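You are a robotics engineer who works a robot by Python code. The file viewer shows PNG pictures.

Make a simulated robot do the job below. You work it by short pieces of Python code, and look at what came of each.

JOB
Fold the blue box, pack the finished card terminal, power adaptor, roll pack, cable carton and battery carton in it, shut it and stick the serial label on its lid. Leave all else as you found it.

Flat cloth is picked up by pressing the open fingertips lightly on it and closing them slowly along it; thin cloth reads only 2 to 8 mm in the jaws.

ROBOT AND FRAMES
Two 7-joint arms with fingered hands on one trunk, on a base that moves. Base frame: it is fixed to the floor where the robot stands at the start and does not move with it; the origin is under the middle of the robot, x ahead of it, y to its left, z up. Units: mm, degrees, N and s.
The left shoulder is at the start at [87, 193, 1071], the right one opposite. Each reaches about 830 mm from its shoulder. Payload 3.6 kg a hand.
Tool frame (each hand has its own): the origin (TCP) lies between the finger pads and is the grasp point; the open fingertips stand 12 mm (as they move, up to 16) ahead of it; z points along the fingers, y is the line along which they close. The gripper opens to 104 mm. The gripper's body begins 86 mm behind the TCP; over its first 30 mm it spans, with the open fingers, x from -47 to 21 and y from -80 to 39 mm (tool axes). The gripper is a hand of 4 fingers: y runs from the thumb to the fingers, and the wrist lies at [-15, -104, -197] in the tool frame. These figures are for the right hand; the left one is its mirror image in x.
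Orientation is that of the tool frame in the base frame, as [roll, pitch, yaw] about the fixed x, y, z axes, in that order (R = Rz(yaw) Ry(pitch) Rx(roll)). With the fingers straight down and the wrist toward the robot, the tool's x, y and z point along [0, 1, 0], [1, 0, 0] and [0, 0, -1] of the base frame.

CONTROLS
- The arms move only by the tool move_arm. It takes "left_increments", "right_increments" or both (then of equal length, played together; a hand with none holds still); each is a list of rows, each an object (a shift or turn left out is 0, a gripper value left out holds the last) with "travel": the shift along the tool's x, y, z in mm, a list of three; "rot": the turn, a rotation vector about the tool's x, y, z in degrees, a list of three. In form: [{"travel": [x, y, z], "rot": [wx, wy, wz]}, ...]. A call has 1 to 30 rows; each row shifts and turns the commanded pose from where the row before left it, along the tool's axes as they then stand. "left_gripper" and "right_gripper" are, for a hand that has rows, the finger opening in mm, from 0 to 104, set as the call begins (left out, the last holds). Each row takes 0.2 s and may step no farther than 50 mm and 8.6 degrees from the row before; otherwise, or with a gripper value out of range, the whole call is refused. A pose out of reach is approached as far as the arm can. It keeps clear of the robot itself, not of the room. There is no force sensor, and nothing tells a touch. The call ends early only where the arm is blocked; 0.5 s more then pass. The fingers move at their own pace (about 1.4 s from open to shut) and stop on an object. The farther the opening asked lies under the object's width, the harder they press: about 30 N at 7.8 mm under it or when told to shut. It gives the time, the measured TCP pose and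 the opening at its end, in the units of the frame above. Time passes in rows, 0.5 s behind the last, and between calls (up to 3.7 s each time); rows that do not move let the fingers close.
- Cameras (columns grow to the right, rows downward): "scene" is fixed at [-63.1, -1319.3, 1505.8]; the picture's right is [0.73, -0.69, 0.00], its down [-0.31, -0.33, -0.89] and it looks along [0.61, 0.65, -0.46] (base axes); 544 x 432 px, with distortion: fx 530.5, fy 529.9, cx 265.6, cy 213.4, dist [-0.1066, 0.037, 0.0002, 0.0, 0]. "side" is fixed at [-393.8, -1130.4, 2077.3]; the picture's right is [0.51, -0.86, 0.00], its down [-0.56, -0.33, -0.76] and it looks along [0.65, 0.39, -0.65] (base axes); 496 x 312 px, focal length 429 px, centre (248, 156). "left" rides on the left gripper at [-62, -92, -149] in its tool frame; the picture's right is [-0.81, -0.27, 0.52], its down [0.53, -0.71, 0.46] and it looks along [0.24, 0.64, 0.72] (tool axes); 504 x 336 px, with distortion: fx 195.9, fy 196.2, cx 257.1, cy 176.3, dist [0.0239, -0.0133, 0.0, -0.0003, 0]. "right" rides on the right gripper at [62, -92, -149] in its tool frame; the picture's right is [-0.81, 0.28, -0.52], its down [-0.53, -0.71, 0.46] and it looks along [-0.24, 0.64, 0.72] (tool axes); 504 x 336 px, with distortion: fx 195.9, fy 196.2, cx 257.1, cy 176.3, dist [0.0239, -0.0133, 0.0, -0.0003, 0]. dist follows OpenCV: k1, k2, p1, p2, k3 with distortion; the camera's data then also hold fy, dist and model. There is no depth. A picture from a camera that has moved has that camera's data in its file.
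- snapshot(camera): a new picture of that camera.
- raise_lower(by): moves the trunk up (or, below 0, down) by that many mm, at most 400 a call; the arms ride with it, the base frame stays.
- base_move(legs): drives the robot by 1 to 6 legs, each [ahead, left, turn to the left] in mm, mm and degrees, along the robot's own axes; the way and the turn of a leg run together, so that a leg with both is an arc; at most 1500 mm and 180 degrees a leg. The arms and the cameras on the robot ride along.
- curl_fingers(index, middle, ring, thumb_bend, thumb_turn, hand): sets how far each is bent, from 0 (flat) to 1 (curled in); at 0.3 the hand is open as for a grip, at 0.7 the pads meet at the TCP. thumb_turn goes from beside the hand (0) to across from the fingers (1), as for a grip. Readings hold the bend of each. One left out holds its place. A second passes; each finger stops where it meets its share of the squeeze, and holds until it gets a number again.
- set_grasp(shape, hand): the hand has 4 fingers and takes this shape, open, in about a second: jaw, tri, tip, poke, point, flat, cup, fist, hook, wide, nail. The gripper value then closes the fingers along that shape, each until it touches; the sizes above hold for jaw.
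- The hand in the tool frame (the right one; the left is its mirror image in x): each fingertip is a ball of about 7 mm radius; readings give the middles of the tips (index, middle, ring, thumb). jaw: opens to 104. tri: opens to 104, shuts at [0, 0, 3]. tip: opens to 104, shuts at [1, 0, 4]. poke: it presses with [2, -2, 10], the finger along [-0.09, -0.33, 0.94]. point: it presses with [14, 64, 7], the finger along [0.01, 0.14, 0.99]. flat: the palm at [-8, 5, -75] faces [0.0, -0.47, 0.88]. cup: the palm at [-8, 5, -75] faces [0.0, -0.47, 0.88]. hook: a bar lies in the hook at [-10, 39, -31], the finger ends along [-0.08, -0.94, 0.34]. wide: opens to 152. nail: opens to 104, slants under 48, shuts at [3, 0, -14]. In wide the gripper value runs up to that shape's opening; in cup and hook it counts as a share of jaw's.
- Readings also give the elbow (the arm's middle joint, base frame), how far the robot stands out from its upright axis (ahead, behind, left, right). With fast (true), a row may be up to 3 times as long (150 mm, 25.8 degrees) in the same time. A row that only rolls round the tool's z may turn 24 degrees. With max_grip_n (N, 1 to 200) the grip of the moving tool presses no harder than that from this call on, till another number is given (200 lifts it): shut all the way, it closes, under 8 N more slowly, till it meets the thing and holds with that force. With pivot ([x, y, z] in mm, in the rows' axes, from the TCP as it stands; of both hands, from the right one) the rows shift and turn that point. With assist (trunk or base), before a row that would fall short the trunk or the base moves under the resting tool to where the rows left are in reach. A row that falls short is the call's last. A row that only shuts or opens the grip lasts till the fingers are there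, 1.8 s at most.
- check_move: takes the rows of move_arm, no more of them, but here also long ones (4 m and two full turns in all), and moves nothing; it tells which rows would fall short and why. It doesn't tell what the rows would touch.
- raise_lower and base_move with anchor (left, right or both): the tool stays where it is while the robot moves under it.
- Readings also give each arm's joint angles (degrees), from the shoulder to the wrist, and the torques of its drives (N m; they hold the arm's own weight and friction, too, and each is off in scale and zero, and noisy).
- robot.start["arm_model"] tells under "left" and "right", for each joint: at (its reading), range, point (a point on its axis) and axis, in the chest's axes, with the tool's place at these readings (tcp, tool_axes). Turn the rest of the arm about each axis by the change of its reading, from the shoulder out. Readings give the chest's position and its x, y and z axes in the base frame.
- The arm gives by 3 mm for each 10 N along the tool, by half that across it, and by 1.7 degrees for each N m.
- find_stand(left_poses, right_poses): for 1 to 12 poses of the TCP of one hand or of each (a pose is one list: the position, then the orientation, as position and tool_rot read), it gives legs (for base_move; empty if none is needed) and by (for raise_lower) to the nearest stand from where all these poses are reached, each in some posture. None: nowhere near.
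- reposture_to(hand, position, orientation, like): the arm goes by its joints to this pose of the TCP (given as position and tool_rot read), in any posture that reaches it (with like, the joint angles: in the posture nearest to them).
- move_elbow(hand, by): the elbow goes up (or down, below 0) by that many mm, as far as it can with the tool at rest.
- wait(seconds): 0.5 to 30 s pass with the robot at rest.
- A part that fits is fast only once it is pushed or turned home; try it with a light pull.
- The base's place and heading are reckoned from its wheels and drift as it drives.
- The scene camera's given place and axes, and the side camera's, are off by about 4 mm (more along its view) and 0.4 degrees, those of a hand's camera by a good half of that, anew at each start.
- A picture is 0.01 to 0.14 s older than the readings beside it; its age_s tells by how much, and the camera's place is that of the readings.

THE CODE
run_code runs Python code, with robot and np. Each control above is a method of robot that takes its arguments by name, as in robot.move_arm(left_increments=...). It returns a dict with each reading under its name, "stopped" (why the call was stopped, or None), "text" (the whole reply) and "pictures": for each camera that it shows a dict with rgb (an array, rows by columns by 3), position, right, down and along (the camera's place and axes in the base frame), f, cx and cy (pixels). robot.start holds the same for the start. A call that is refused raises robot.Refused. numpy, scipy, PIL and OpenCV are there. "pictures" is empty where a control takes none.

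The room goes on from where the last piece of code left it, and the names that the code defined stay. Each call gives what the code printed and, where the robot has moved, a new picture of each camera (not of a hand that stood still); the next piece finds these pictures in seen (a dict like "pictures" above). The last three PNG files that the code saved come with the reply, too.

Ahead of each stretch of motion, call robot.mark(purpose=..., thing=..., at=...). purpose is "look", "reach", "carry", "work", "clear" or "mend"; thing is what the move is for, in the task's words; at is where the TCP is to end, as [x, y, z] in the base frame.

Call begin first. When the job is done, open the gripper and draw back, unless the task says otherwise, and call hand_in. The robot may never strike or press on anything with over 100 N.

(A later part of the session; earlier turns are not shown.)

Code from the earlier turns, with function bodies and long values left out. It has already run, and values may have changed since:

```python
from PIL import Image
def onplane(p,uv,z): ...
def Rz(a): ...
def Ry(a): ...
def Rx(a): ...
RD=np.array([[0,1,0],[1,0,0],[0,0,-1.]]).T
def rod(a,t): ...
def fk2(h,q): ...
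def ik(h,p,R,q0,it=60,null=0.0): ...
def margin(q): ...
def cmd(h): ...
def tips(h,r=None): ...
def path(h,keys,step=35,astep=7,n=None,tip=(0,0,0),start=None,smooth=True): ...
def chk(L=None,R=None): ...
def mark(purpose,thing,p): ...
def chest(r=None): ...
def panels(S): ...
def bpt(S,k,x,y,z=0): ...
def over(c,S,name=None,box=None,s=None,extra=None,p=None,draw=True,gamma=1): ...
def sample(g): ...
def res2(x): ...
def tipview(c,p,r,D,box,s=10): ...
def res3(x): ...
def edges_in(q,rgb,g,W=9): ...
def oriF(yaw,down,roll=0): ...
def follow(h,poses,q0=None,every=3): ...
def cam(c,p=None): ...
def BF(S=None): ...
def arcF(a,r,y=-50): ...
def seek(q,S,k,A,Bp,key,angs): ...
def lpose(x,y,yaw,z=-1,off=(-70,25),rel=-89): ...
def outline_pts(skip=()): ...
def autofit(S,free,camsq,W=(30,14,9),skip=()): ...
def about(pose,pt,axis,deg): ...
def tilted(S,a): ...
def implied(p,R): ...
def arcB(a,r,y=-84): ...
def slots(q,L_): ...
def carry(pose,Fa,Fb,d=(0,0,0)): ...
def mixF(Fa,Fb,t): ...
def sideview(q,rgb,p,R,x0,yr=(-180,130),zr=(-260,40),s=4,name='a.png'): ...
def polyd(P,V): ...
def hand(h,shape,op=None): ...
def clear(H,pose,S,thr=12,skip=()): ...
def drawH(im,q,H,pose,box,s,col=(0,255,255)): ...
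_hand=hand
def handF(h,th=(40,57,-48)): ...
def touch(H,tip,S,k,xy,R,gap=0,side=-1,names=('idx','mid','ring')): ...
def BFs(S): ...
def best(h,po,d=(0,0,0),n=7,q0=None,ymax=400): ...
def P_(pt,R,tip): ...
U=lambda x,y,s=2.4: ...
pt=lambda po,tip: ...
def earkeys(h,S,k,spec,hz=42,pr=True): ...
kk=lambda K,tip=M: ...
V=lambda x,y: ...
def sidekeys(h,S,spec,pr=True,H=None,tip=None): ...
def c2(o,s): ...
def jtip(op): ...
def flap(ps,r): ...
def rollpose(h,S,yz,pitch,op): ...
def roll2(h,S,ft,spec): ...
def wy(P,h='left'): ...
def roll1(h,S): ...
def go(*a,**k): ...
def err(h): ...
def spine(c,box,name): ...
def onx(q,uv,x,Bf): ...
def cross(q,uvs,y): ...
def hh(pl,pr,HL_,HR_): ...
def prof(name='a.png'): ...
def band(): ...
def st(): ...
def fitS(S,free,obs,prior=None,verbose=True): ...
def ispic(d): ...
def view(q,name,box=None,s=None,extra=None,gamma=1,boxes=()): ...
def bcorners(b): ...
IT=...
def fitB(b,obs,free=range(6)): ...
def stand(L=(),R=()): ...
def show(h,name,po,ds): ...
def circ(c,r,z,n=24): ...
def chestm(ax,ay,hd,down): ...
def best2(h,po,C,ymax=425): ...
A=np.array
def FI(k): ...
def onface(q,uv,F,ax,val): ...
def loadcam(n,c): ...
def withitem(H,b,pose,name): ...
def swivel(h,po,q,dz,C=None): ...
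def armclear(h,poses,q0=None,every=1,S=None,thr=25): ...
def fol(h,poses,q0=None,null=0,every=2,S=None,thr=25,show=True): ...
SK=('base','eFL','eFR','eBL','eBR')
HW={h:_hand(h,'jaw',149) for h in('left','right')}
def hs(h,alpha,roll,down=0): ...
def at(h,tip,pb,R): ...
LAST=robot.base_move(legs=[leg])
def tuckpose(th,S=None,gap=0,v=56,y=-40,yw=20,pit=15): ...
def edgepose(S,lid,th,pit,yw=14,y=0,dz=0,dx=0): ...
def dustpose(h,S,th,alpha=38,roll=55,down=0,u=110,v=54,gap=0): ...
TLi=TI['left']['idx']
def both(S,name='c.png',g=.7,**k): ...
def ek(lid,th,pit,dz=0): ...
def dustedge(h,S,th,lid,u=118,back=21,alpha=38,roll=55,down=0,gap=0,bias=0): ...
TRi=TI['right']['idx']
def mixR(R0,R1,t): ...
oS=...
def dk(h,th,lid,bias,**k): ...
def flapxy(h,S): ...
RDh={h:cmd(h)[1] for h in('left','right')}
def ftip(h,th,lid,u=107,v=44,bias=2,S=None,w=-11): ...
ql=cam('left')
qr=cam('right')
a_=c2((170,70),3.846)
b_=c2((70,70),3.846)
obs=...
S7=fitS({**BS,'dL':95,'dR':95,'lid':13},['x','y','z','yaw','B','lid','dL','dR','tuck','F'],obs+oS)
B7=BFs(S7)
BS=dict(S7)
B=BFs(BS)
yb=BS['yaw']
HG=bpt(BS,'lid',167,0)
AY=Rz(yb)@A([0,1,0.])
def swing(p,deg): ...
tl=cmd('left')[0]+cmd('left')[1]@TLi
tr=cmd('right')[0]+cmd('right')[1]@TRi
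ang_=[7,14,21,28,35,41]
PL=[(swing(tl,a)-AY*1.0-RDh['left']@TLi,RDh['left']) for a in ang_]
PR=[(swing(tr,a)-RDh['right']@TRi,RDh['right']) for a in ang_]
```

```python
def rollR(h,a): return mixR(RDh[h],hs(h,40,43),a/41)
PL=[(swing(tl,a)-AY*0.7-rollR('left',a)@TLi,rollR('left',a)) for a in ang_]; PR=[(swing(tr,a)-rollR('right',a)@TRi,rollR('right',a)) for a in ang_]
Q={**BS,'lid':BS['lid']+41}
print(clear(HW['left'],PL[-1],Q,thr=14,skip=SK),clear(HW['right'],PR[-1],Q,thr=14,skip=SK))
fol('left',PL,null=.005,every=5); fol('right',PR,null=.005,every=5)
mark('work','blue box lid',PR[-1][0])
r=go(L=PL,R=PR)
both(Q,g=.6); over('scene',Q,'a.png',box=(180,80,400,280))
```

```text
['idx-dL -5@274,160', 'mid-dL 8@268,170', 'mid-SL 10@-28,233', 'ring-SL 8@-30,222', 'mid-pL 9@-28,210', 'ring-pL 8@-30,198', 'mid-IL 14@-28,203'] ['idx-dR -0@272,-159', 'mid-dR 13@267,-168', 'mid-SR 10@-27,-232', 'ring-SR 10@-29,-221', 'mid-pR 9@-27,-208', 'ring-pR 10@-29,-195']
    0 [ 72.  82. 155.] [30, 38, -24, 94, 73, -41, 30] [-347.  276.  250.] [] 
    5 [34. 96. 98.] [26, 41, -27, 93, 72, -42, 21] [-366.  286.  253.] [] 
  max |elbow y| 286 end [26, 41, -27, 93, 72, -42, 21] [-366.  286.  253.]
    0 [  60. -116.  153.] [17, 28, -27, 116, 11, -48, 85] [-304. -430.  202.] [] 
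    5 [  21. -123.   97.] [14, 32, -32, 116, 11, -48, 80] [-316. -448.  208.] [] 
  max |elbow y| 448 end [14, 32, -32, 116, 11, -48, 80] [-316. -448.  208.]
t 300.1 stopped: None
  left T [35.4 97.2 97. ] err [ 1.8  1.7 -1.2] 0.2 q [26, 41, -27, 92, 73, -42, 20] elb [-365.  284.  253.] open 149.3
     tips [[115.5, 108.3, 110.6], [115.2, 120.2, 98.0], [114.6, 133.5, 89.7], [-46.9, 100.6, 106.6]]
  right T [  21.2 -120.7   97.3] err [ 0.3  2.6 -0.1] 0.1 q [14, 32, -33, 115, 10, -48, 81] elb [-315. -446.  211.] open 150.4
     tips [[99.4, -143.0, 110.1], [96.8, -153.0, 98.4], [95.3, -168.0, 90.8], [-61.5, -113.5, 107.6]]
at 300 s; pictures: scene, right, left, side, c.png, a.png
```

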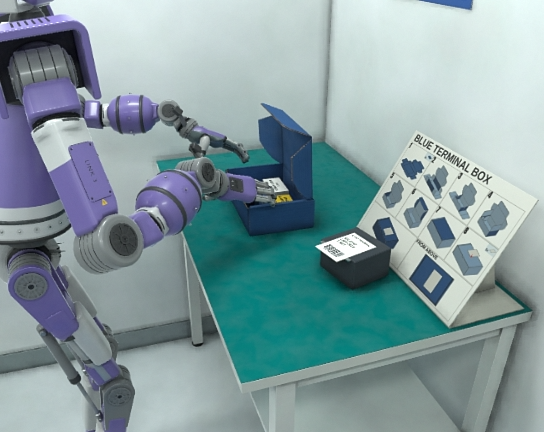

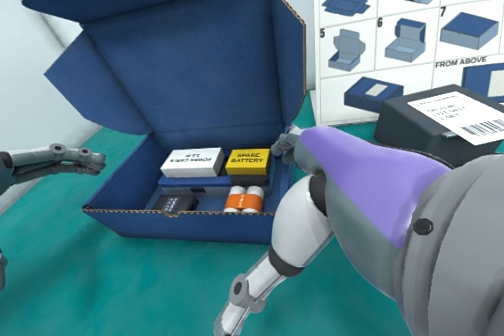

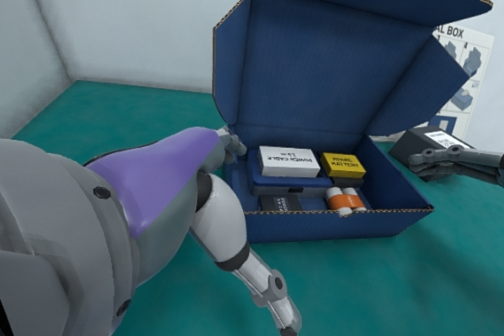

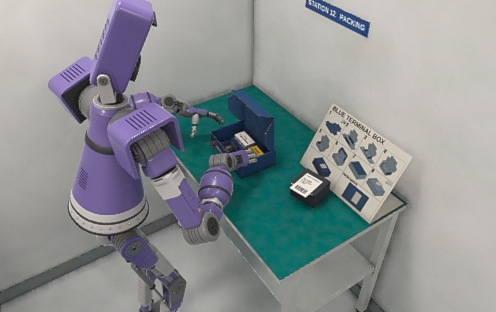

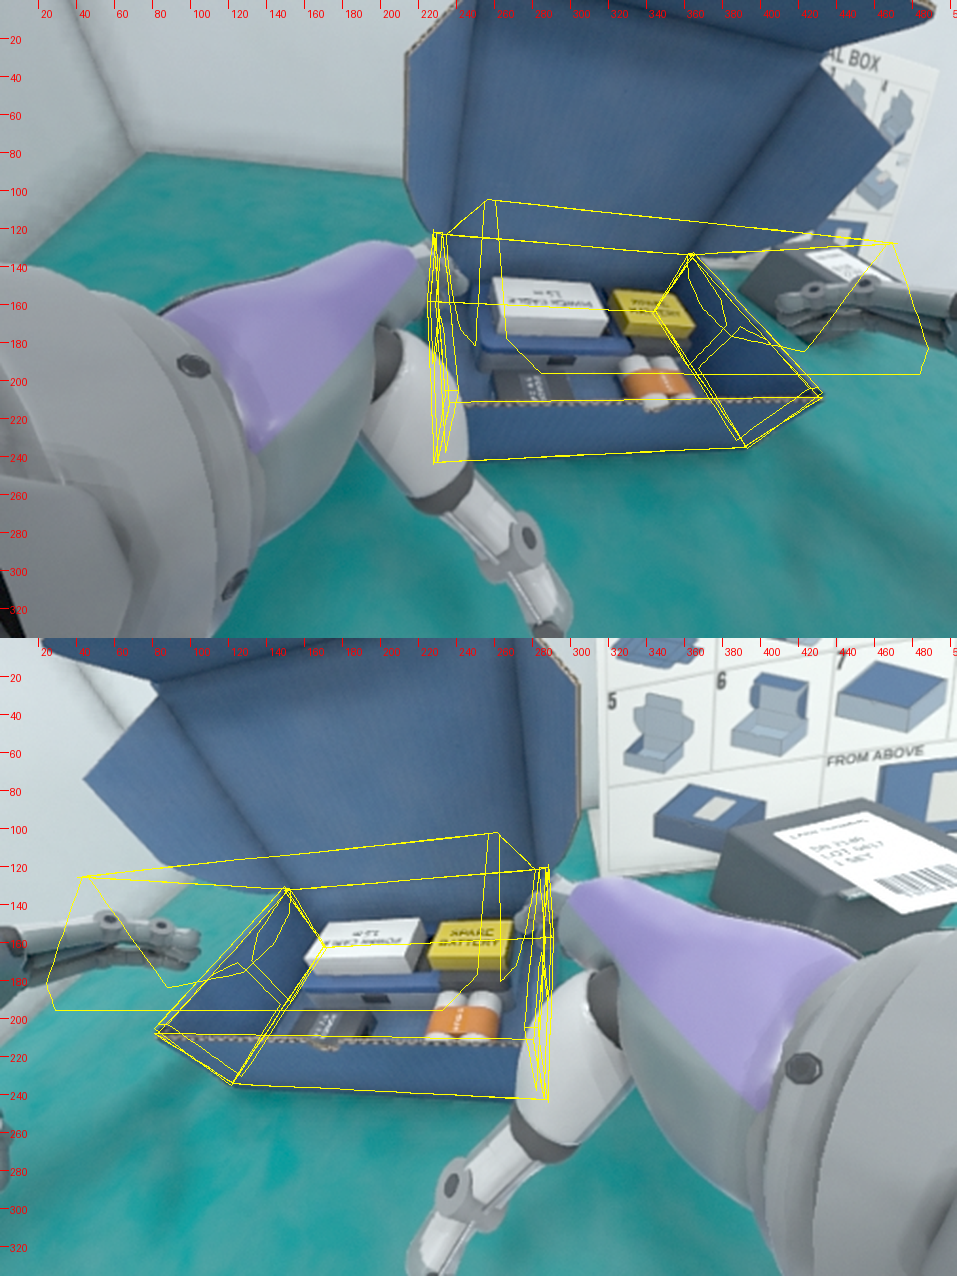

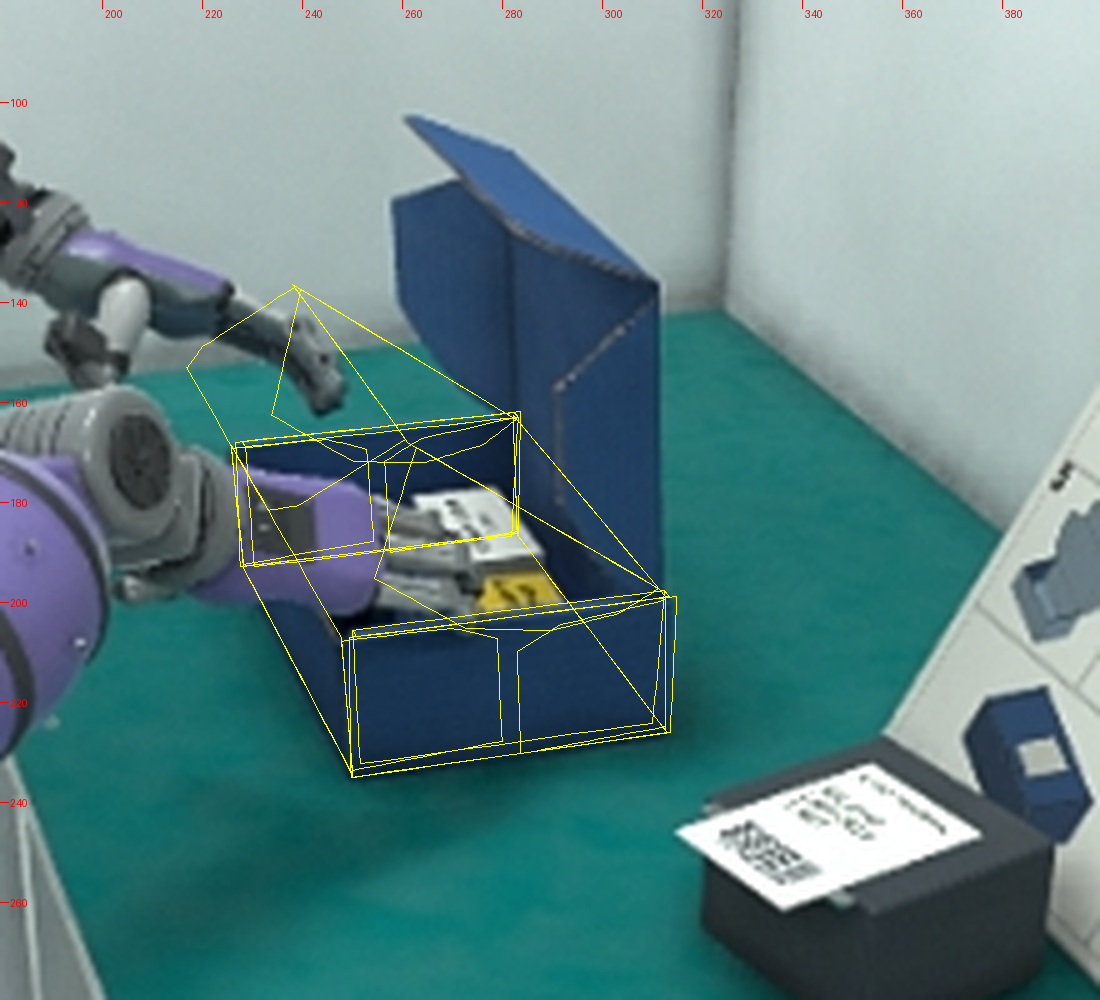

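```python
QL7,QR7=ql,qr
ql=cam('left'); qr=cam('right'); qs=cam('scene')
over('left',None,'a.png',box=(200,0,500,250),gamma=.5)
over('right',None,'b.png',box=(20,0,320,250),gamma=.5)
def zoom(q,box,s,g=.5): 
    return Image.fromarray((255*(q['rgb']/255.)**g).astype(np.uint8)).crop(box).resize((int((box[2]-box[0])*s),int((box[3]-box[1])*s)),Image.LANCZOS)
im=Image.new('RGB',(1200,1200)); im.paste(zoom(QL7,(205,150,255,200),12),(0,0)); im.paste(zoom(QR7,(265,150,315,200),12),(600,0)); im.paste(zoom(QR7,(145,185,195,235),12),(0,600)); im.paste(zoom(QL7,(320,185,370,235),12),(600,600)); im.save('c.png')
```

```text
at 300 s; pictures: a.png, b.png, c.png
```

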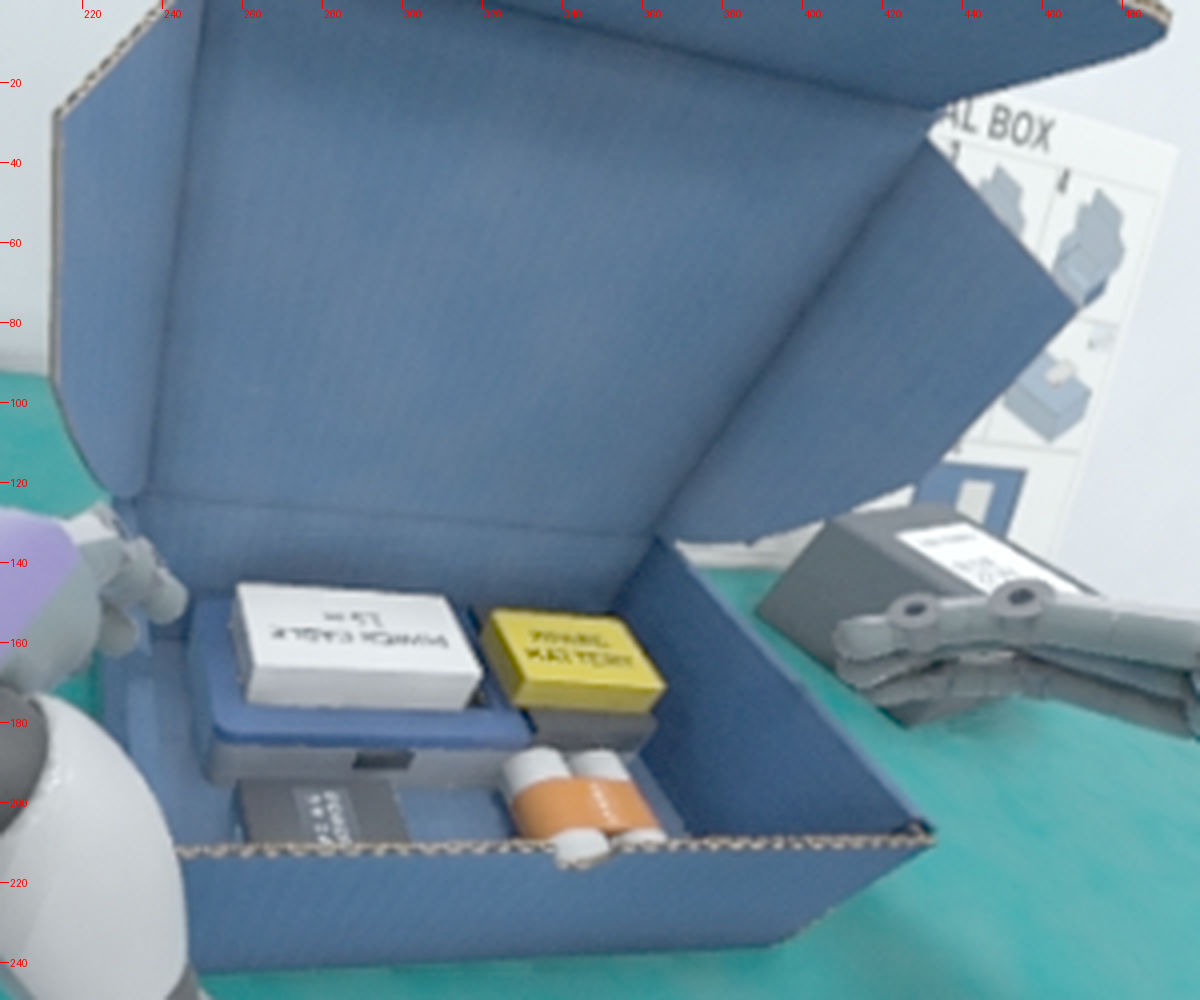

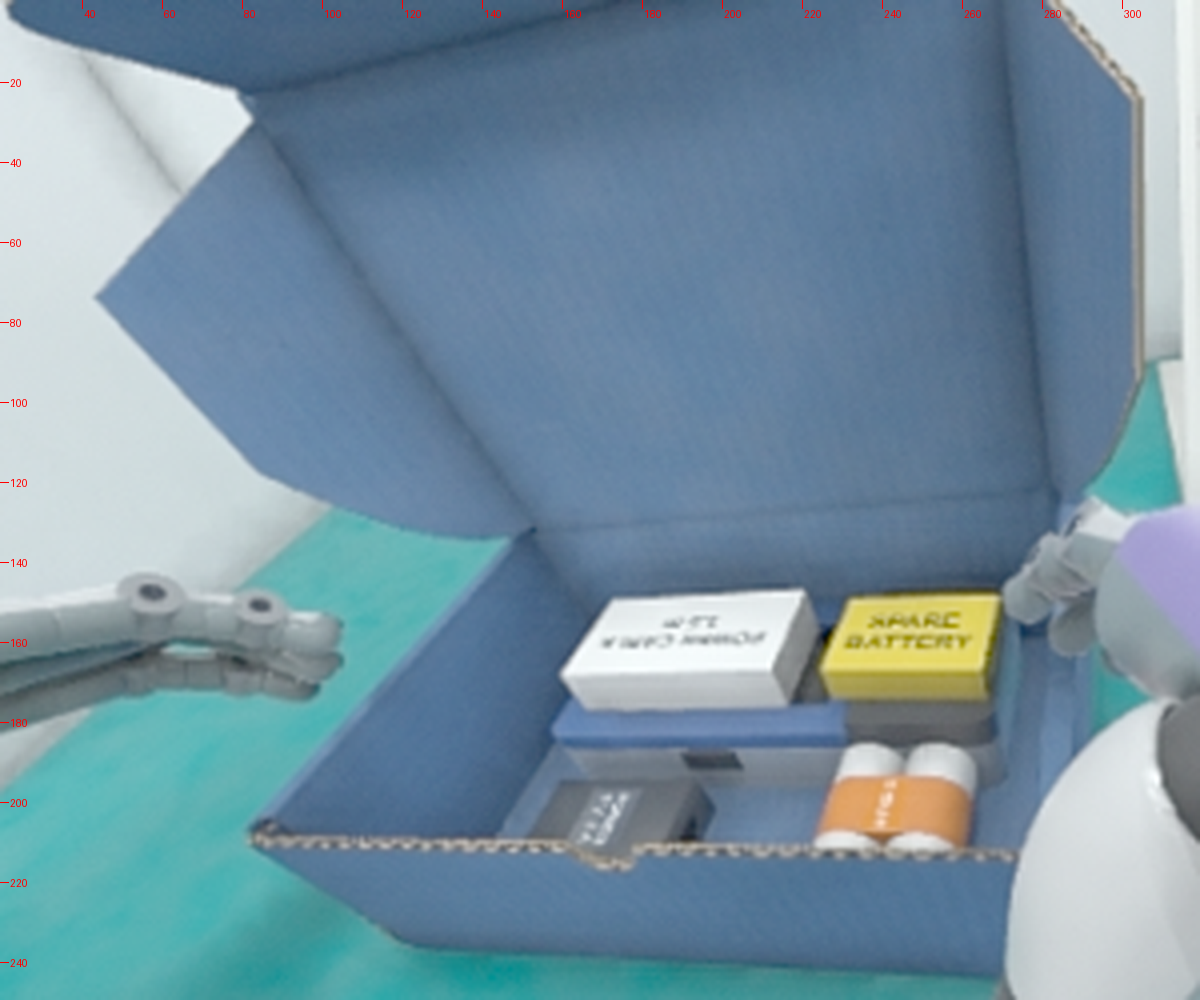

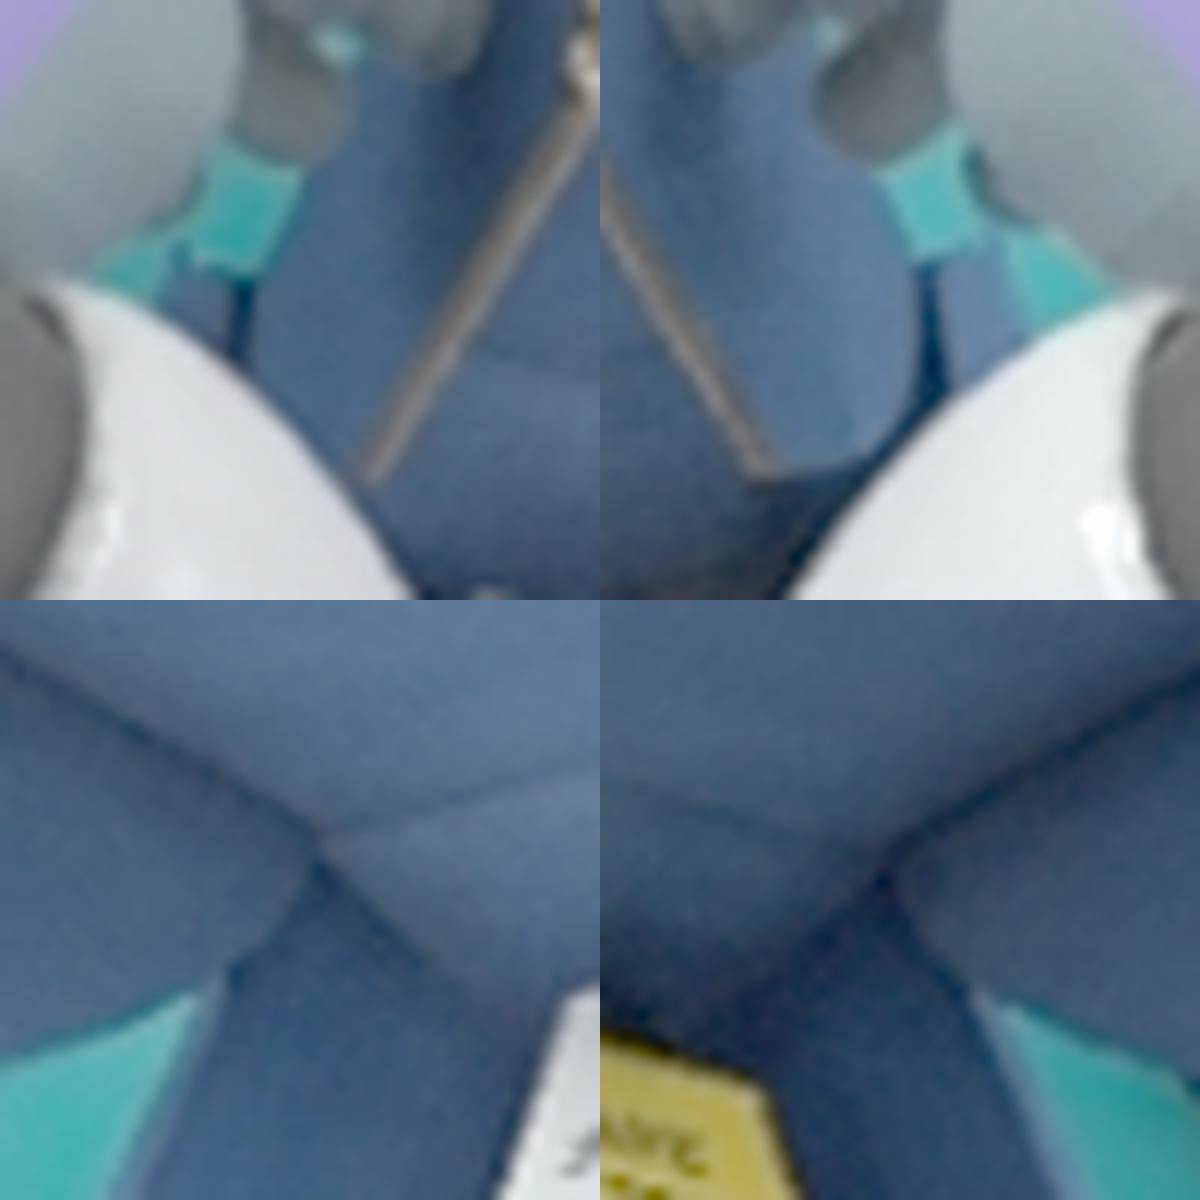

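```python
a_=c2((200,0),4); b_=c2((20,0),4)
obs=[(ql,'dL',(303,193.5),a_(62,117)),(ql,'dL',(243,193.5),a_(57,378)),(ql,'lid',(167,122),a_(148,496)),(ql,'lid',(167,-122),a_(655,537)),(ql,'dR',(303,-193.5),a_(1079,306)),(ql,'dR',(243,-193.5),a_(932,467)),(ql,'dR',(330,-122),a_(925,135)),
(qr,'dR',(303,-193.5),b_(1133,102)),(qr,'dR',(243,-193.5),b_(1135,378)),(qr,'lid',(167,-122),b_(1045,487)),(qr,'lid',(167,122),b_(535,529)),(qr,'dL',(303,193.5),b_(95,297)),(qr,'dL',(243,193.5),b_(259,469)),(qr,'dL',(330,122),b_(254,121)),
(ql,'F',(-167,-130.5,-1.2),a_(930,842)),(qr,'F',(-167,130.5,-1.2),b_(250,840)),(ql,'base',(-88,-133,-2),a_(778,943)),(qr,'base',(-88,133,-2),b_(403,941)),(ql,'F',((-167,-100,-1.2),(-167,100,-1.2)),a_(250,851)),(qr,'F',((-167,-100,-1.2),(-167,100,-1.2)),b_(950,854))]
S8=fitS({**BS,'dL':60,'dR':60,'lid':5},['x','y','z','yaw','B','lid','dL','dR','F'],obs+oS)
print(LAST['text'])
```

```text
{'x': 133.2, 'y': -20.1, 'z': -0.6, 'yaw': -3.8, 'B': 93.0, 'lid': -0.7, 'dL': 61.0, 'dR': 61.9, 'F': 86.4} res [0.2, 0.0, 0.0, -0.1, -1.8, -0.0, -1.9, 0.4, 0.2, 1.2, -1.4, 2.7, 0.1, -0.4, 0.0, 0.1, 0.0, -1.8, 1.1, 0.7, 0.3, 0.5, 0.3, -0.1, -1.6, -0.4, -0.0, -1.2, 1.5, -0.0, -1.4, -0.8, -1.8, 1.6, 2.1, 1.0, 0.1, -0.8, -0.3, 0.6, 0.7, 0.2, 0.4, 0.6, -0.1, 0.3, 0.6, -1.0]
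clock: 300.1
left_position: [824.3, -207.5, 920.6]
left_tool_rot: [179.8, 43.1, 70.6]
left_opening: 149.3
left_shape: wide
left_bend: [0.16, 0.17, 0.14, 0.0, 1.0]
left_fingertips: [[-5.7, 80.8, -13.1], [11.6, 81.4, -12.0], [26.9, 81.8, -15.0], [0.5, -81.7, -14.0]]
left_joint angles: [26.2, 41.1, -27.1, 92.5, 72.9, -41.6, 20.3]
left_joint torques: [9.89, 5.76, 6.5, 5.24, 0.31, 0.7, -0.13]
left_elbow: [533.8, 125.2, 1076.7]
right_position: [723.4, -401.2, 920.9]
right_tool_rot: [-180.0, -43.1, 54.4]
right_opening: 150.4
right_shape: wide
right_bend: [0.16, 0.17, 0.14, 0.0, 1.0]
right_fingertips: [[4.6, 81.1, -13.3], [-11.0, 80.6, -11.8], [-27.1, 82.2, -16.5], [-0.1, -82.4, -14.3]]
right_joint angles: [14.3, 32.1, -32.6, 115.2, 10.5, -47.9, 80.9]
right_joint torques: [8.48, 3.48, 3.65, 7.65, -0.29, 0.97, -0.16]
right_elbow: [284.1, -563.1, 1034.8]
left joints allow a turn about the tool's z of: [90.0, -160.0]
right joints allow a turn about the tool's z of: [120.0, -330.0]
trunk travel left (down, up): [-524.0, 12.0]
robot x, y, heading: [324.2, -217.3, -16.0]
stands out: [576.0, 260.0, 464.0, 419.0]
chest position: [316.3, -214.7, 1307.1]
chest axes: [[0.9467, -0.274, -0.1691], [0.278, 0.9606, -0.0001], [0.1625, -0.047, 0.9856]]
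at 300 s; pictures: none, as the robot has not moved
```

```python
BS={**S8,'z':0,'tuck':64.6}; B=BFs(BS); yb=BS['yaw']
print([j['range'] for j in robot.start['arm_model']['left']['joints']] if 'joints' in robot.start['arm_model']['left'] else robot.start['arm_model']['left'].keys())
def tipsG(h,g):
    y=7.5+g/2; z=np.interp(y,[7,30,59,82],[3.5,7,3,-13]); s=1 if h=='right' else -1
    return A([6*s,y,z]),A([0,-y,z-1])
def corner(h,S,lid,g,pit,roll,uf=140,yf=100,yt=128.5,out=0,gap=0):
    "index tip behind the lid, thumb tip at |y|=yt"
    s=1 if h=='left' else -1; Q=dict(S); Q['lid']=lid; ti,tt=tipsG(h,g); Bq=BFs(Q)
    p=bpt(Q,'lid',167+uf,s*(yf+out),-10-gap)
    f=lambda psi:s*((Rz(-s*psi)@Ry(-pit)@Rx(-s*roll)@RD)@(tt-ti))[1]-(yt-yf)
    psi=brentq(f,-20,75); R=Rz(Q['yaw']-s*psi)@Ry(-pit)@Rx(-s*roll)@RD
    return (p-R@ti,R),Q,psi
from scipy.optimize import brentq
G=56; HG_={h:_hand(h,'jaw',G) for h in('left','right')}
S96={**BS,'dL':96,'dR':96}
def thumbuv(h,P,Q,g=G):
    k='dL' if h=='left' else 'dR'; R,t=panels(Q)[k]; return np.round((P[0]+P[1]@tipsG(h,g)[1]-t)@R-A([167,122 if h=='left' else -122,0])).tolist()
for roll in (20,35,50):
  for h in('left','right'):
    print('roll',roll,h)
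    PP=[]
    for lid,pit in ((0,25),(25,42),(52,60)):
        P,Q,psi=corner(h,S96,lid,G,pit,roll); PP.append(P); print('   ',lid,round(psi),thumbuv(h,P,Q),clear(HG_[h],P,Q,thr=6,skip=SK))
    q=fol(h,path(h,[PP[0]]),null=.005,show=False); fol(h,path(h,PP[1:],start=PP[0]),q0=q,null=.005,show=False)
```

```text
dict_keys(['at', 'range', 'point', 'axis', 'slides', 'tcp', 'tool_axes'])
roll 20 left
    0 21 [112.0, 48.0, -12.0] ['idx-lid -0@329,107', 'idx-tuck 0@326,110', 'thumb-dL 2@279,170']
    25 26 [118.0, 51.0, -12.0] ['idx-lid -0@307,100', 'idx-tuck 6@320,114', 'thumb-dL 2@285,173']
    52 45 [121.0, 52.0, -12.0] ['idx-lid 0@307,100', 'thumb-dL 2@288,174']
  max |elbow y| 281 end [60, 25, -30, 57, 88, -52, -36] [-213.  228.  314.]
  max |elbow y| 236 end [64, 16, -11, 2, 119, -96, -112] [-185.  195.  327.]
roll 20 right
    0 21 [112.0, -48.0, -12.0] ['idx-lid -0@329,-107', 'idx-tuck 0@326,-110', 'thumb-dR 2@279,-170']
    25 26 [118.0, -51.0, -12.0] ['idx-lid -0@307,-100', 'idx-tuck 6@320,-114', 'thumb-dR 2@285,-173']
    52 45 [121.0, -52.0, -12.0] ['idx-lid 0@307,-100', 'thumb-dR 2@288,-174']
  max |elbow y| 465 end [53, 41, -50, 94, 37, -34, 42] [-173. -464.  311.]
  max |elbow y| 489 end [34, 42, -53, 79, 12, 35, 44] [-238. -475.  261.]
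roll 35 left
    0 22 [111.0, 47.0, -12.0] ['idx-lid -0@307,100', 'idx-tuck 5@321,116', 'thumb-dL 2@278,169']
    25 28 [116.0, 50.0, -12.0] ['idx-lid -0@307,100', 'thumb-dL 2@283,172']
    52 48 [119.0, 51.0, -12.0] ['idx-lid -0@307,100', 'mid-lid 5@291,103', 'thumb-dL 2@286,173']
  max |elbow y| 280 end [79, 13, -24, 8, 101, -69, -64] [-148.  179.  395.]
  max |elbow y| 49 end [170, -23, -30, 2, 90, -114, -172] [-344.  -45.  754.]
roll 35 right
    0 22 [111.0, -47.0, -12.0] ['idx-lid 0@307,-100', 'idx-tuck 5@321,-116', 'thumb-dR 2@278,-169']
    25 28 [116.0, -50.0, -12.0] ['idx-lid -0@307,-100', 'thumb-dR 2@283,-172']
    52 48 [119.0, -51.0, -12.0] ['idx-lid -0@307,-100', 'mid-lid 5@291,-103', 'thumb-dR 2@286,-173']
  max |elbow y| 487 end [68, 48, -75, 84, 92, -10, 11] [-154. -485.  366.]
  max |elbow y| 491 end [34, 20, -15, 54, 132, -69, -93] [-223. -380.  221.]
roll 50 left
    0 23 [109.0, 47.0, -11.0] ['idx-lid -0@307,100', 'thumb-dL 1@276,169']
    25 29 [115.0, 49.0, -12.0] ['idx-lid -0@307,100', 'thumb-dL 2@282,171']
    52 53 [116.0, 50.0, -12.0] ['idx-lid 0@307,100', 'mid-lid 4@291,97', 'thumb-dL 2@283,172']
  max |elbow y| 279 end [79, 13, -23, 2, 107, -84, -62] [-146.  175.  398.]
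  max |elbow y| 204 end [68, 17, -2, 2, 104, -115, -89] [-178.  204.  347.]
roll 50 right
    0 23 [109.0, -47.0, -11.0] ['idx-lid -0@307,-100', 'thumb-dR 1@276,-169']
    25 29 [115.0, -49.0, -12.0] ['idx-lid -0@307,-100', 'thumb-dR 2@282,-171']
    52 53 [116.0, -50.0, -12.0] ['idx-lid 0@307,-100', 'mid-lid 4@291,-97', 'thumb-dR 2@283,-172']
  max |elbow y| 496 end [93, 40, -124, 69, 54, 33, 81] [-108. -450.  435.]
  max |elbow y| 466 end [64, 15, -118, 10, 44, 100, 74] [-134. -326.  290.]
at 300 s; pictures: none, as the robot has not moved
```

```python
print(robot.start['arm_model']['left']['range'],robot.start['arm_model']['right']['range'])
def track(h,poses,q0=None,null=.005):
    pc,Rch=chest(); q=np.array(LAST[h+'_joint angles'] if q0 is None else q0,float); mm=1e9; em=0; ym=-1e9; q6=[]
    for p,R in poses:
        q,e_=ik(h,Rch.T@(p-pc),Rch.T@R,q,null=null); mm=min(mm,float(margin(q))); em=max(em,e_); el=(fk2(h,q)[2]@Rch.T+pc)[3]; ym=max(ym,abs(el[1])); q6.append(q[5])
    return q,mm,em,ym,(round(min(q6)),round(max(q6)))
for roll in (0,12,24):
  for p0_,p1_ in ((10,38),(20,45)):
    for h in('left','right'):
        PP=[];txt=''
        for lid,pit in ((0,p0_),(24,(p0_+p1_)/2),(48,p1_)):
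            P,Q,psi=corner(h,S96,lid,G,pit,roll,uf=125,yf=108); PP.append(P); txt+=f" | {round(psi)} {thumbuv(h,P,Q)[:2]} {clear(HG_[h],P,Q,thr=4,skip=SK+('lid',))}"
        q,m0,e0,y0,_=track(h,path(h,[PP[0]])); q1,m1,e1,y1,q6=track(h,path(h,PP[1:],start=PP[0]),q0=q)
        print(roll,p0_,p1_,h,np.round(q).astype(int).tolist(),np.round(q1).astype(int).tolist(),round(min(m0,m1)),round(max(e0,e1),3),round(max(y0,y1)),q6,txt if h=='left' else '')
```

```text
[[-66.0, 170.0], [-23.0, 147.0], [-147.0, 147.0], [2.0, 144.0], [-164.0, 164.0], [-115.0, 115.0], [-172.0, 172.0]] [[-66.0, 170.0], [-23.0, 147.0], [-147.0, 147.0], [2.0, 144.0], [-164.0, 164.0], [-115.0, 115.0], [-172.0, 172.0]]
0 10 38 left [64, 27, -45, 75, 46, -57, 7] [28, 41, -34, 99, 28, -17, 16] 45 0.0 284 (-52, -17)  | 12 [117.0, 57.0] ['idx-tuck 1@330,106', 'thumb-dL 3@284,179'] | 13 [128.0, 57.0] ['thumb-dL 3@295,179'] | 15 [139.0, 56.0] ['mid-dL 4@289,109', 'thumb-dL 2@306,178']
0 10 38 right [59, 27, -49, 94, 20, -75, 46] [30, 35, -53, 114, -30, -57, 72] 30 0.0 447 (-73, -57) 
0 20 45 left [56, 30, -41, 81, 42, -46, 7] [27, 40, -35, 94, 34, -5, 9] 48 0.0 283 (-39, -5)  | 13 [105.0, 54.0] ['idx-tuck -6@331,108', 'mid-tuck 1@333,127', 'palm-tuck 2@400,129', 'mid-dL 2@337,111', 'thumb-dL 2@272,176'] | 14 [118.0, 57.0] ['idx-tuck 3@328,111', 'thumb-dL 3@285,179'] | 17 [130.0, 57.0] ['thumb-dL 3@297,179']
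0 20 45 right [52, 29, -48, 99, 9, -67, 50] [23, 33, -48, 110, -44, -47, 77] 29 0.0 446 (-64, -47) 
12 10 38 left [64, 27, -40, 67, 62, -56, -2] [33, 43, -36, 90, 89, -16, -34] 50 0.0 291 (-50, -16)  | 12 [116.0, 57.0] ['idx-tuck 3@327,117', 'thumb-dL 2@283,179'] | 13 [127.0, 57.0] ['thumb-dL 3@294,179'] | 15 [138.0, 56.0] ['mid-dL 3@285,110', 'thumb-dL 2@305,178']
12 10 38 right [57, 32, -46, 94, 30, -64, 47] [22, 35, -41, 112, -22, -38, 69] 30 0.0 460 (-61, -38) 
12 20 45 left [57, 29, -37, 72, 63, -45, -7] [26, 33, -22, 85, 109, -24, -66] 52 0.0 282 (-37, -20)  | 13 [104.0, 54.0] ['idx-tuck -4@335,119', 'idx-dL 1@337,115', 'thumb-dL 2@271,176'] | 14 [116.0, 57.0] ['thumb-dL 2@283,179'] | 17 [129.0, 57.0] ['mid-dL 4@285,109', 'thumb-dL 3@296,179']
12 20 45 right [50, 34, -45, 98, 19, -55, 50] [15, 30, -33, 108, -33, -25, 71] 30 0.0 453 (-51, -25) 
24 10 38 left [65, 25, -36, 55, 77, -57, -14] [31, 30, -17, 78, 103, -41, -53] 48 0.0 281 (-53, -40)  | 12 [115.0, 56.0] ['thumb-dL 2@282,178'] | 13 [126.0, 57.0] ['mid-dL 4@284,109', 'thumb-dL 3@293,179'] | 16 [137.0, 56.0] ['mid-dL 2@282,111', 'thumb-dL 2@304,178']
24 10 38 right [55, 36, -44, 92, 43, -52, 45] [18, 35, -32, 108, -4, -20, 58] 31 0.0 472 (-48, -20) 
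24 20 45 left [59, 26, -32, 60, 82, -49, -23] [30, 25, -11, 72, 111, -47, -69] 48 0.0 280 (-47, -42)  | 13 [103.0, 53.0] ['idx-tuck 2@325,125', 'idx-dL 1@334,111', 'thumb-dL 2@270,175'] | 15 [115.0, 57.0] ['thumb-dL 2@282,179'] | 18 [128.0, 57.0] ['mid-dL 3@282,110', 'thumb-dL 3@295,179']
24 20 45 right [49, 38, -45, 95, 33, -41, 49] [15, 32, -28, 103, -9, -9, 56] 31 0.0 468 (-36, -9)
at 300 s; pictures: none, as the robot has not moved
```

```python
G=52; HG_={h:_hand(h,'jaw',G) for h in('left','right')}
CK=dict(uf=128,yf=103,yt=123)
SHY={'left':+1.2,'right':-1.2}
def cpose(h,lid,pit,out=0,gap=0,roll=18,S=None):
    S=dict(S or BS); S['y']+=SHY[h]; return corner(h,S,lid,G,pit,roll,out=out,gap=gap,**CK)[0]
PATH={}
for h,s in(('left',1),('right',-1)):
    ti=tipsG(h,G)[0]; pre=cpose(h,BS['lid'],12,out=46,gap=8); R0=cmd(h)[1]; c0=cmd(h)[0]+R0@ti
    pe=pre[0]+pre[1]@ti; print(h,np.round(B.l(c0)),np.round(B.l(pe)))
    keys=[(B.w([-45,s*170,135]),mixR(R0,pre[1],.25)),(B.w([30,s*196,185]),mixR(R0,pre[1],.65)),(B.w([92,s*178,205]),mixR(R0,pre[1],.95)),(pe,pre[1])]
    PATH[h]=path(h,keys,step=34,tip=ti,n=9)
for i in range(9):
    op=max(G,149-(i+.5)*.2*75)
    print(i,round(op),[ (np.round(B.l(PATH[h][i][0])).tolist(),clear(_hand(h,'jaw',op),PATH[h][i],BS,thr=14,skip=SK)) for h in('left','right')])
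for h in PATH: fol(h,PATH[h],null=.005,every=4)
Q={**BS,'dL':97,'dR':97}
for h in PATH:
    P=cpose(h,BS['lid'],12,gap=7); print(thumbuv(h,P,Q,G),clear(HG_[h],P,Q,thr=10,skip=SK))
    Q2={**Q,'lid':50}; P=cpose(h,50,40); print(thumbuv(h,P,Q2,G),clear(HG_[h],P,Q2,thr=10,skip=SK))
print(hh(cpose('left',0,12),cpose('right',0,12),HG_['left'],HG_['right']),hh(cpose('left',50,40),cpose('right',50,40),HG_['left'],HG_['right']))
chk(L=PATH['left'],R=PATH['right'])
```

```text
left [-73. 105.  97.] [ 95. 150. 209.]
right [ -71. -106.   97.] [  95. -150.  209.]
0 142 [([-100.0, 140.0, 111.0], []), ([-98.0, -141.0, 111.0], [])]
1 126 [([-89.0, 165.0, 125.0], []), ([-87.0, -165.0, 125.0], [])]
2 112 [([-73.0, 181.0, 139.0], []), ([-73.0, -182.0, 140.0], [])]
3 96 [([-51.0, 193.0, 156.0], []), ([-51.0, -195.0, 157.0], [])]
4 82 [([-25.0, 203.0, 172.0], []), ([-24.0, -205.0, 173.0], [])]
5 66 [([3.0, 207.0, 185.0], []), ([3.0, -207.0, 185.0], [])]
6 52 [([38.0, 204.0, 195.0], []), ([37.0, -202.0, 195.0], [])]
7 52 [([60.0, 193.0, 202.0], []), ([60.0, -193.0, 202.0], [])]
8 52 [([64.0, 165.0, 206.0], ['thumb-dL 10@283,185']), ([64.0, -165.0, 206.0], ['thumb-dR 11@283,-184'])]
    0 [ 43. 126. 111.] [29, 43, -26, 90, 78, -44, 14] [-359.  296.  266.] [] 
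    4 [122. 184. 172.] [50, 39, -29, 71, 82, -55, -6] [-279.  289.  305.] [] 
    8 [208. 140. 206.] [68, 26, -36, 51, 76, -56, -20] [-194.  233.  347.] [] 
  max |elbow y| 301 end [68, 26, -36, 51, 76, -56, -20] [-194.  233.  347.]
    0 [  26. -154.  111.] [15, 39, -31, 117, 16, -47, 79] [-310. -478.  230.] [] 
    4 [  96. -223.  173.] [33, 52, -34, 112, 37, -48, 62] [-249. -522.  300.] [] 
    8 [ 186. -189.  206.] [55, 40, -44, 93, 41, -53, 42] [-166. -461.  316.] [] 
  max |elbow y| 522 end [55, 40, -44, 93, 41, -53, 42] [-166. -461.  316.]
[116.0, 46.0, -8.0] ['idx-lid 7@295,104', 'idx-tuck 10@322,118', 'thumb-dL -2@283,168']
[139.0, 53.0, -9.0] ['idx-lid -0@295,104', 'mid-lid 1@286,119', 'ring-lid 7@278,133', 'mid-dL 3@286,111', 'ring-dL 8@278,108', 'thumb-dL -1@306,175']
[116.0, -45.0, -8.0] ['idx-lid 7@295,-104', 'thumb-dR -2@283,-167']
[139.0, -53.0, -9.0] ['idx-lid 0@295,-104', 'mid-lid 2@286,-119', 'ring-lid 7@278,-133', 'mid-dR 3@286,-111', 'ring-dR 8@278,-108', 'thumb-dR -1@306,-175']
idx-idx 192 idx-idx 192
check: every row is in reach
at 300 s; pictures: scene, side
```

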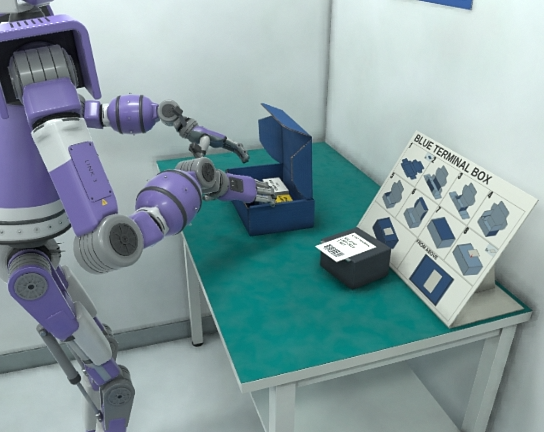

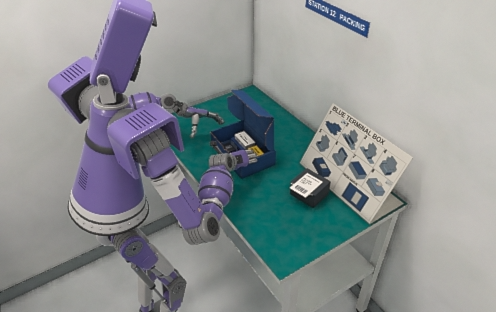

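```python
mark('mend','blue box dust flaps',PATH['right'][-1][0])
r=go(L=PATH['left'],R=PATH['right'],lg=G,rg=G)
both(BS,g=.6); over('scene',BS,'a.png',box=(180,60,400,260))
```

```text
t 302.4 stopped: None
  left T [207.5 142.9 205.9] err [-0.4  2.6 -0.4] 0.1 q [68, 25, -34, 51, 75, -56, -20] elb [-194.  232.  344.] open 53.5
     tips [[236.3, 127.4, 210.8], [242.7, 142.3, 205.3], [248.4, 157.9, 204.5], [174.3, 151.8, 196.0]]
  right T [ 186.7 -186.8  208.9] err [0.6 2.2 2.6] 0.1 q [55, 40, -43, 93, 41, -54, 42] elb [-166. -458.  313.] open 51.6
     tips [[215.9, -174.9, 213.4], [220.4, -191.4, 209.5], [225.5, -206.9, 207.4], [154.7, -191.0, 198.5]]
at 302 s; pictures: scene, right, left, side, c.png, a.png
```

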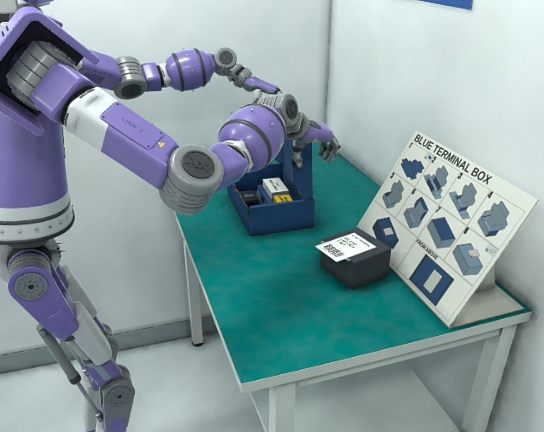

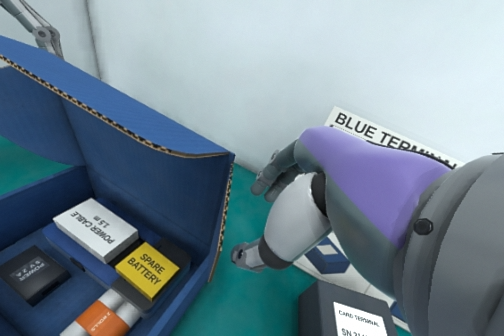

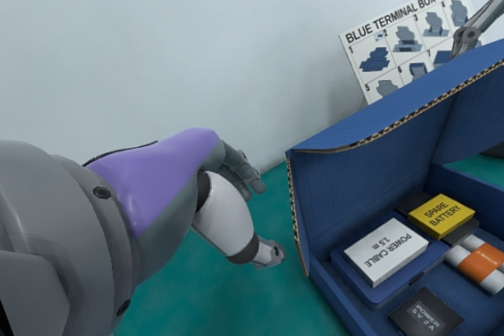

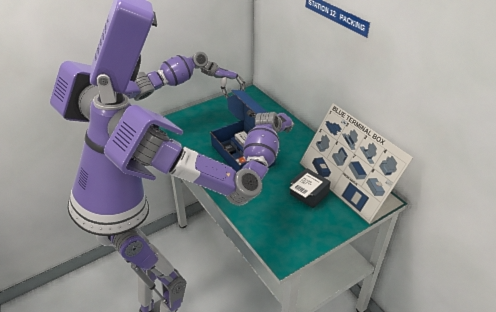

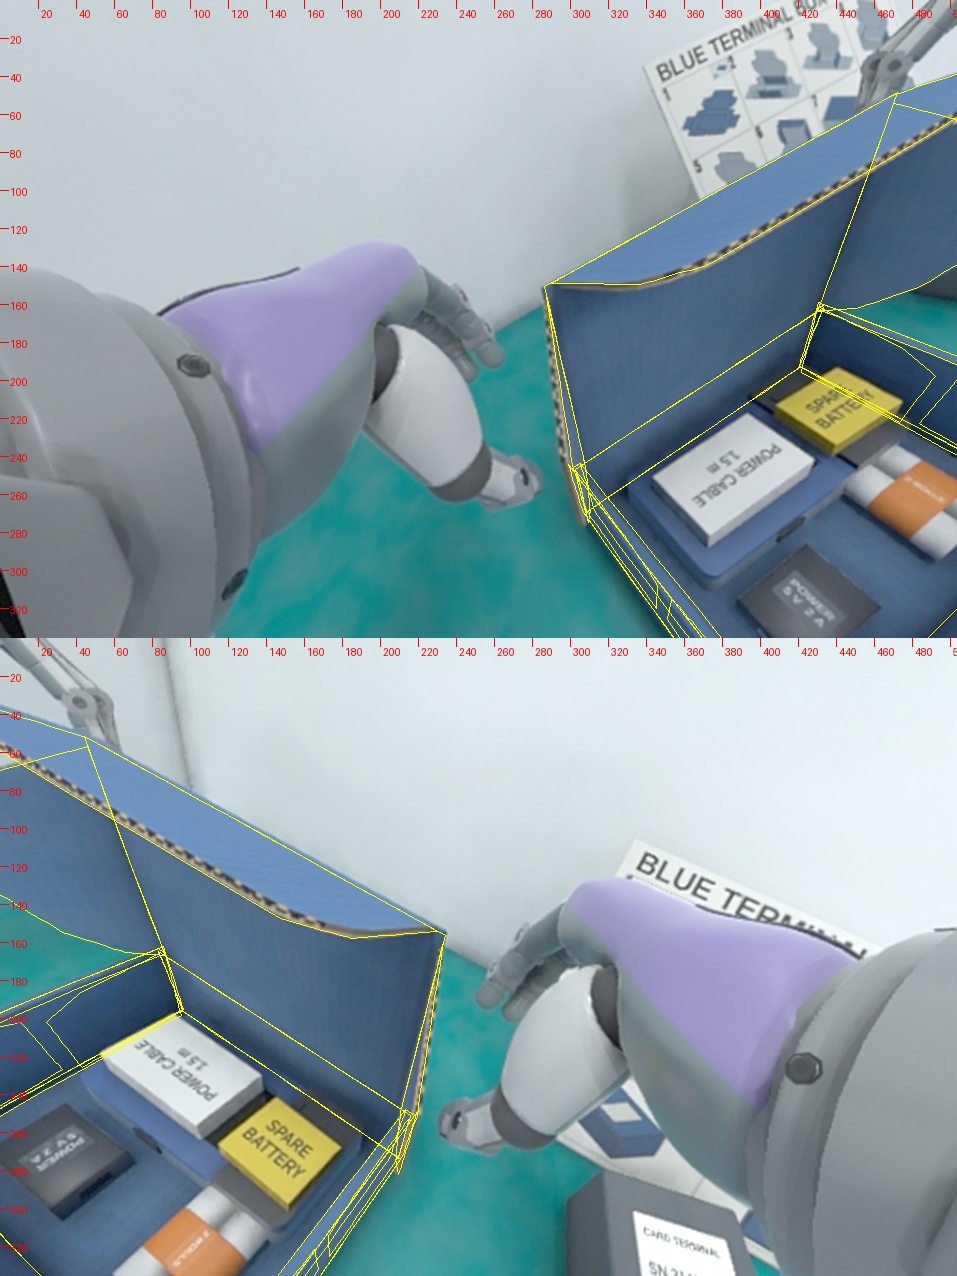

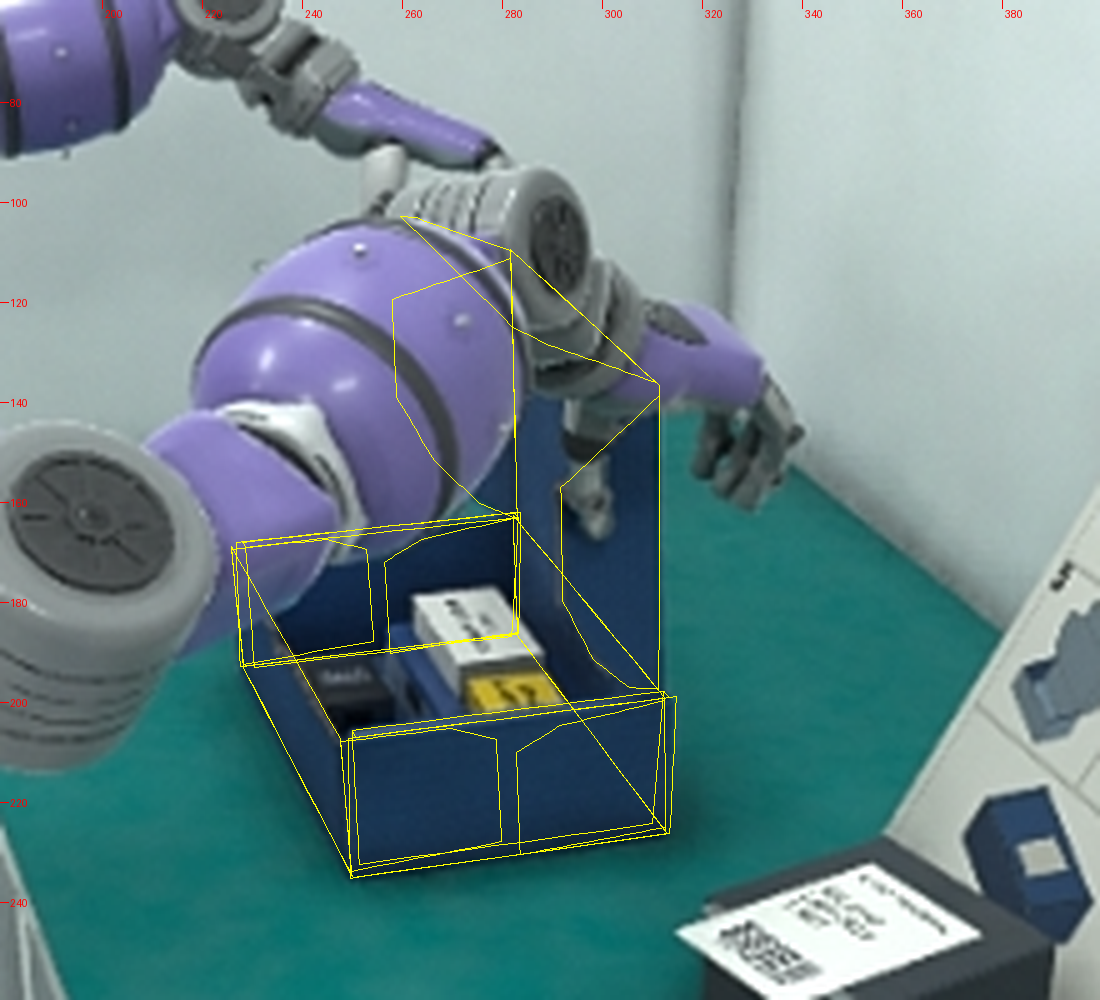

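```python
AY=Rz(yb)@A([0,1,0.])
OFF={'left':-4*AY,'right':-1.1*AY+A([0,0,-2.])}
def cp2(h,lid,pit,out=0,gap=0):
    p,R=cpose(h,lid,pit,out=out,gap=gap); return (p+OFF[h],R)
PL=path('left',[cp2('left',BS['lid'],12,out=20,gap=8),cp2('left',BS['lid']+1,12,gap=7)],step=12,n=5)
PR=path('right',[cp2('right',BS['lid'],12,out=20,gap=8),cp2('right',BS['lid']+1,12,gap=7)],step=12,n=5)
mark('work','blue box dust flaps',PR[-1][0])
r=go(L=PL,R=PR)
for h in('left','right'): print(np.round([B.l(p) for p in tips(h)],1).tolist())
Q={**BS,'dL':97,'dR':97,'lid':3}
both(Q,g=.6); over('scene',Q,'a.png',box=(180,60,400,260))
```

```text
t 303.9 stopped: None
  left T [202.3  89.6 204.5] err [ 1.  -1.1 -2. ] 0.1 q [65, 25, -39, 61, 70, -54, -9] elb [-197.  227.  334.] open 51.5
     tips [[231.0, 74.0, 209.4], [237.5, 88.9, 203.9], [243.2, 104.6, 203.1], [170.5, 98.3, 194.0]]
  right T [ 185.4 -142.4  208.4] err [-0.5  1.6  3.9] 0.2 q [56, 34, -45, 92, 35, -56, 46] elb [-152. -428.  307.] open 52.3
     tips [[216.4, -130.3, 213.2], [220.3, -146.5, 208.6], [224.2, -162.4, 206.9], [152.3, -148.8, 197.3]]
[[91.4, 100.4, 209.4], [96.8, 115.7, 203.9], [101.5, 131.7, 203.1], [29.3, 120.6, 194.0]]
[[90.3, -104.4, 213.2], [95.3, -120.3, 208.6], [100.2, -136.0, 206.9], [27.6, -127.1, 197.3]]
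at 304 s; pictures: scene, right, left, side, c.png, a.png
```

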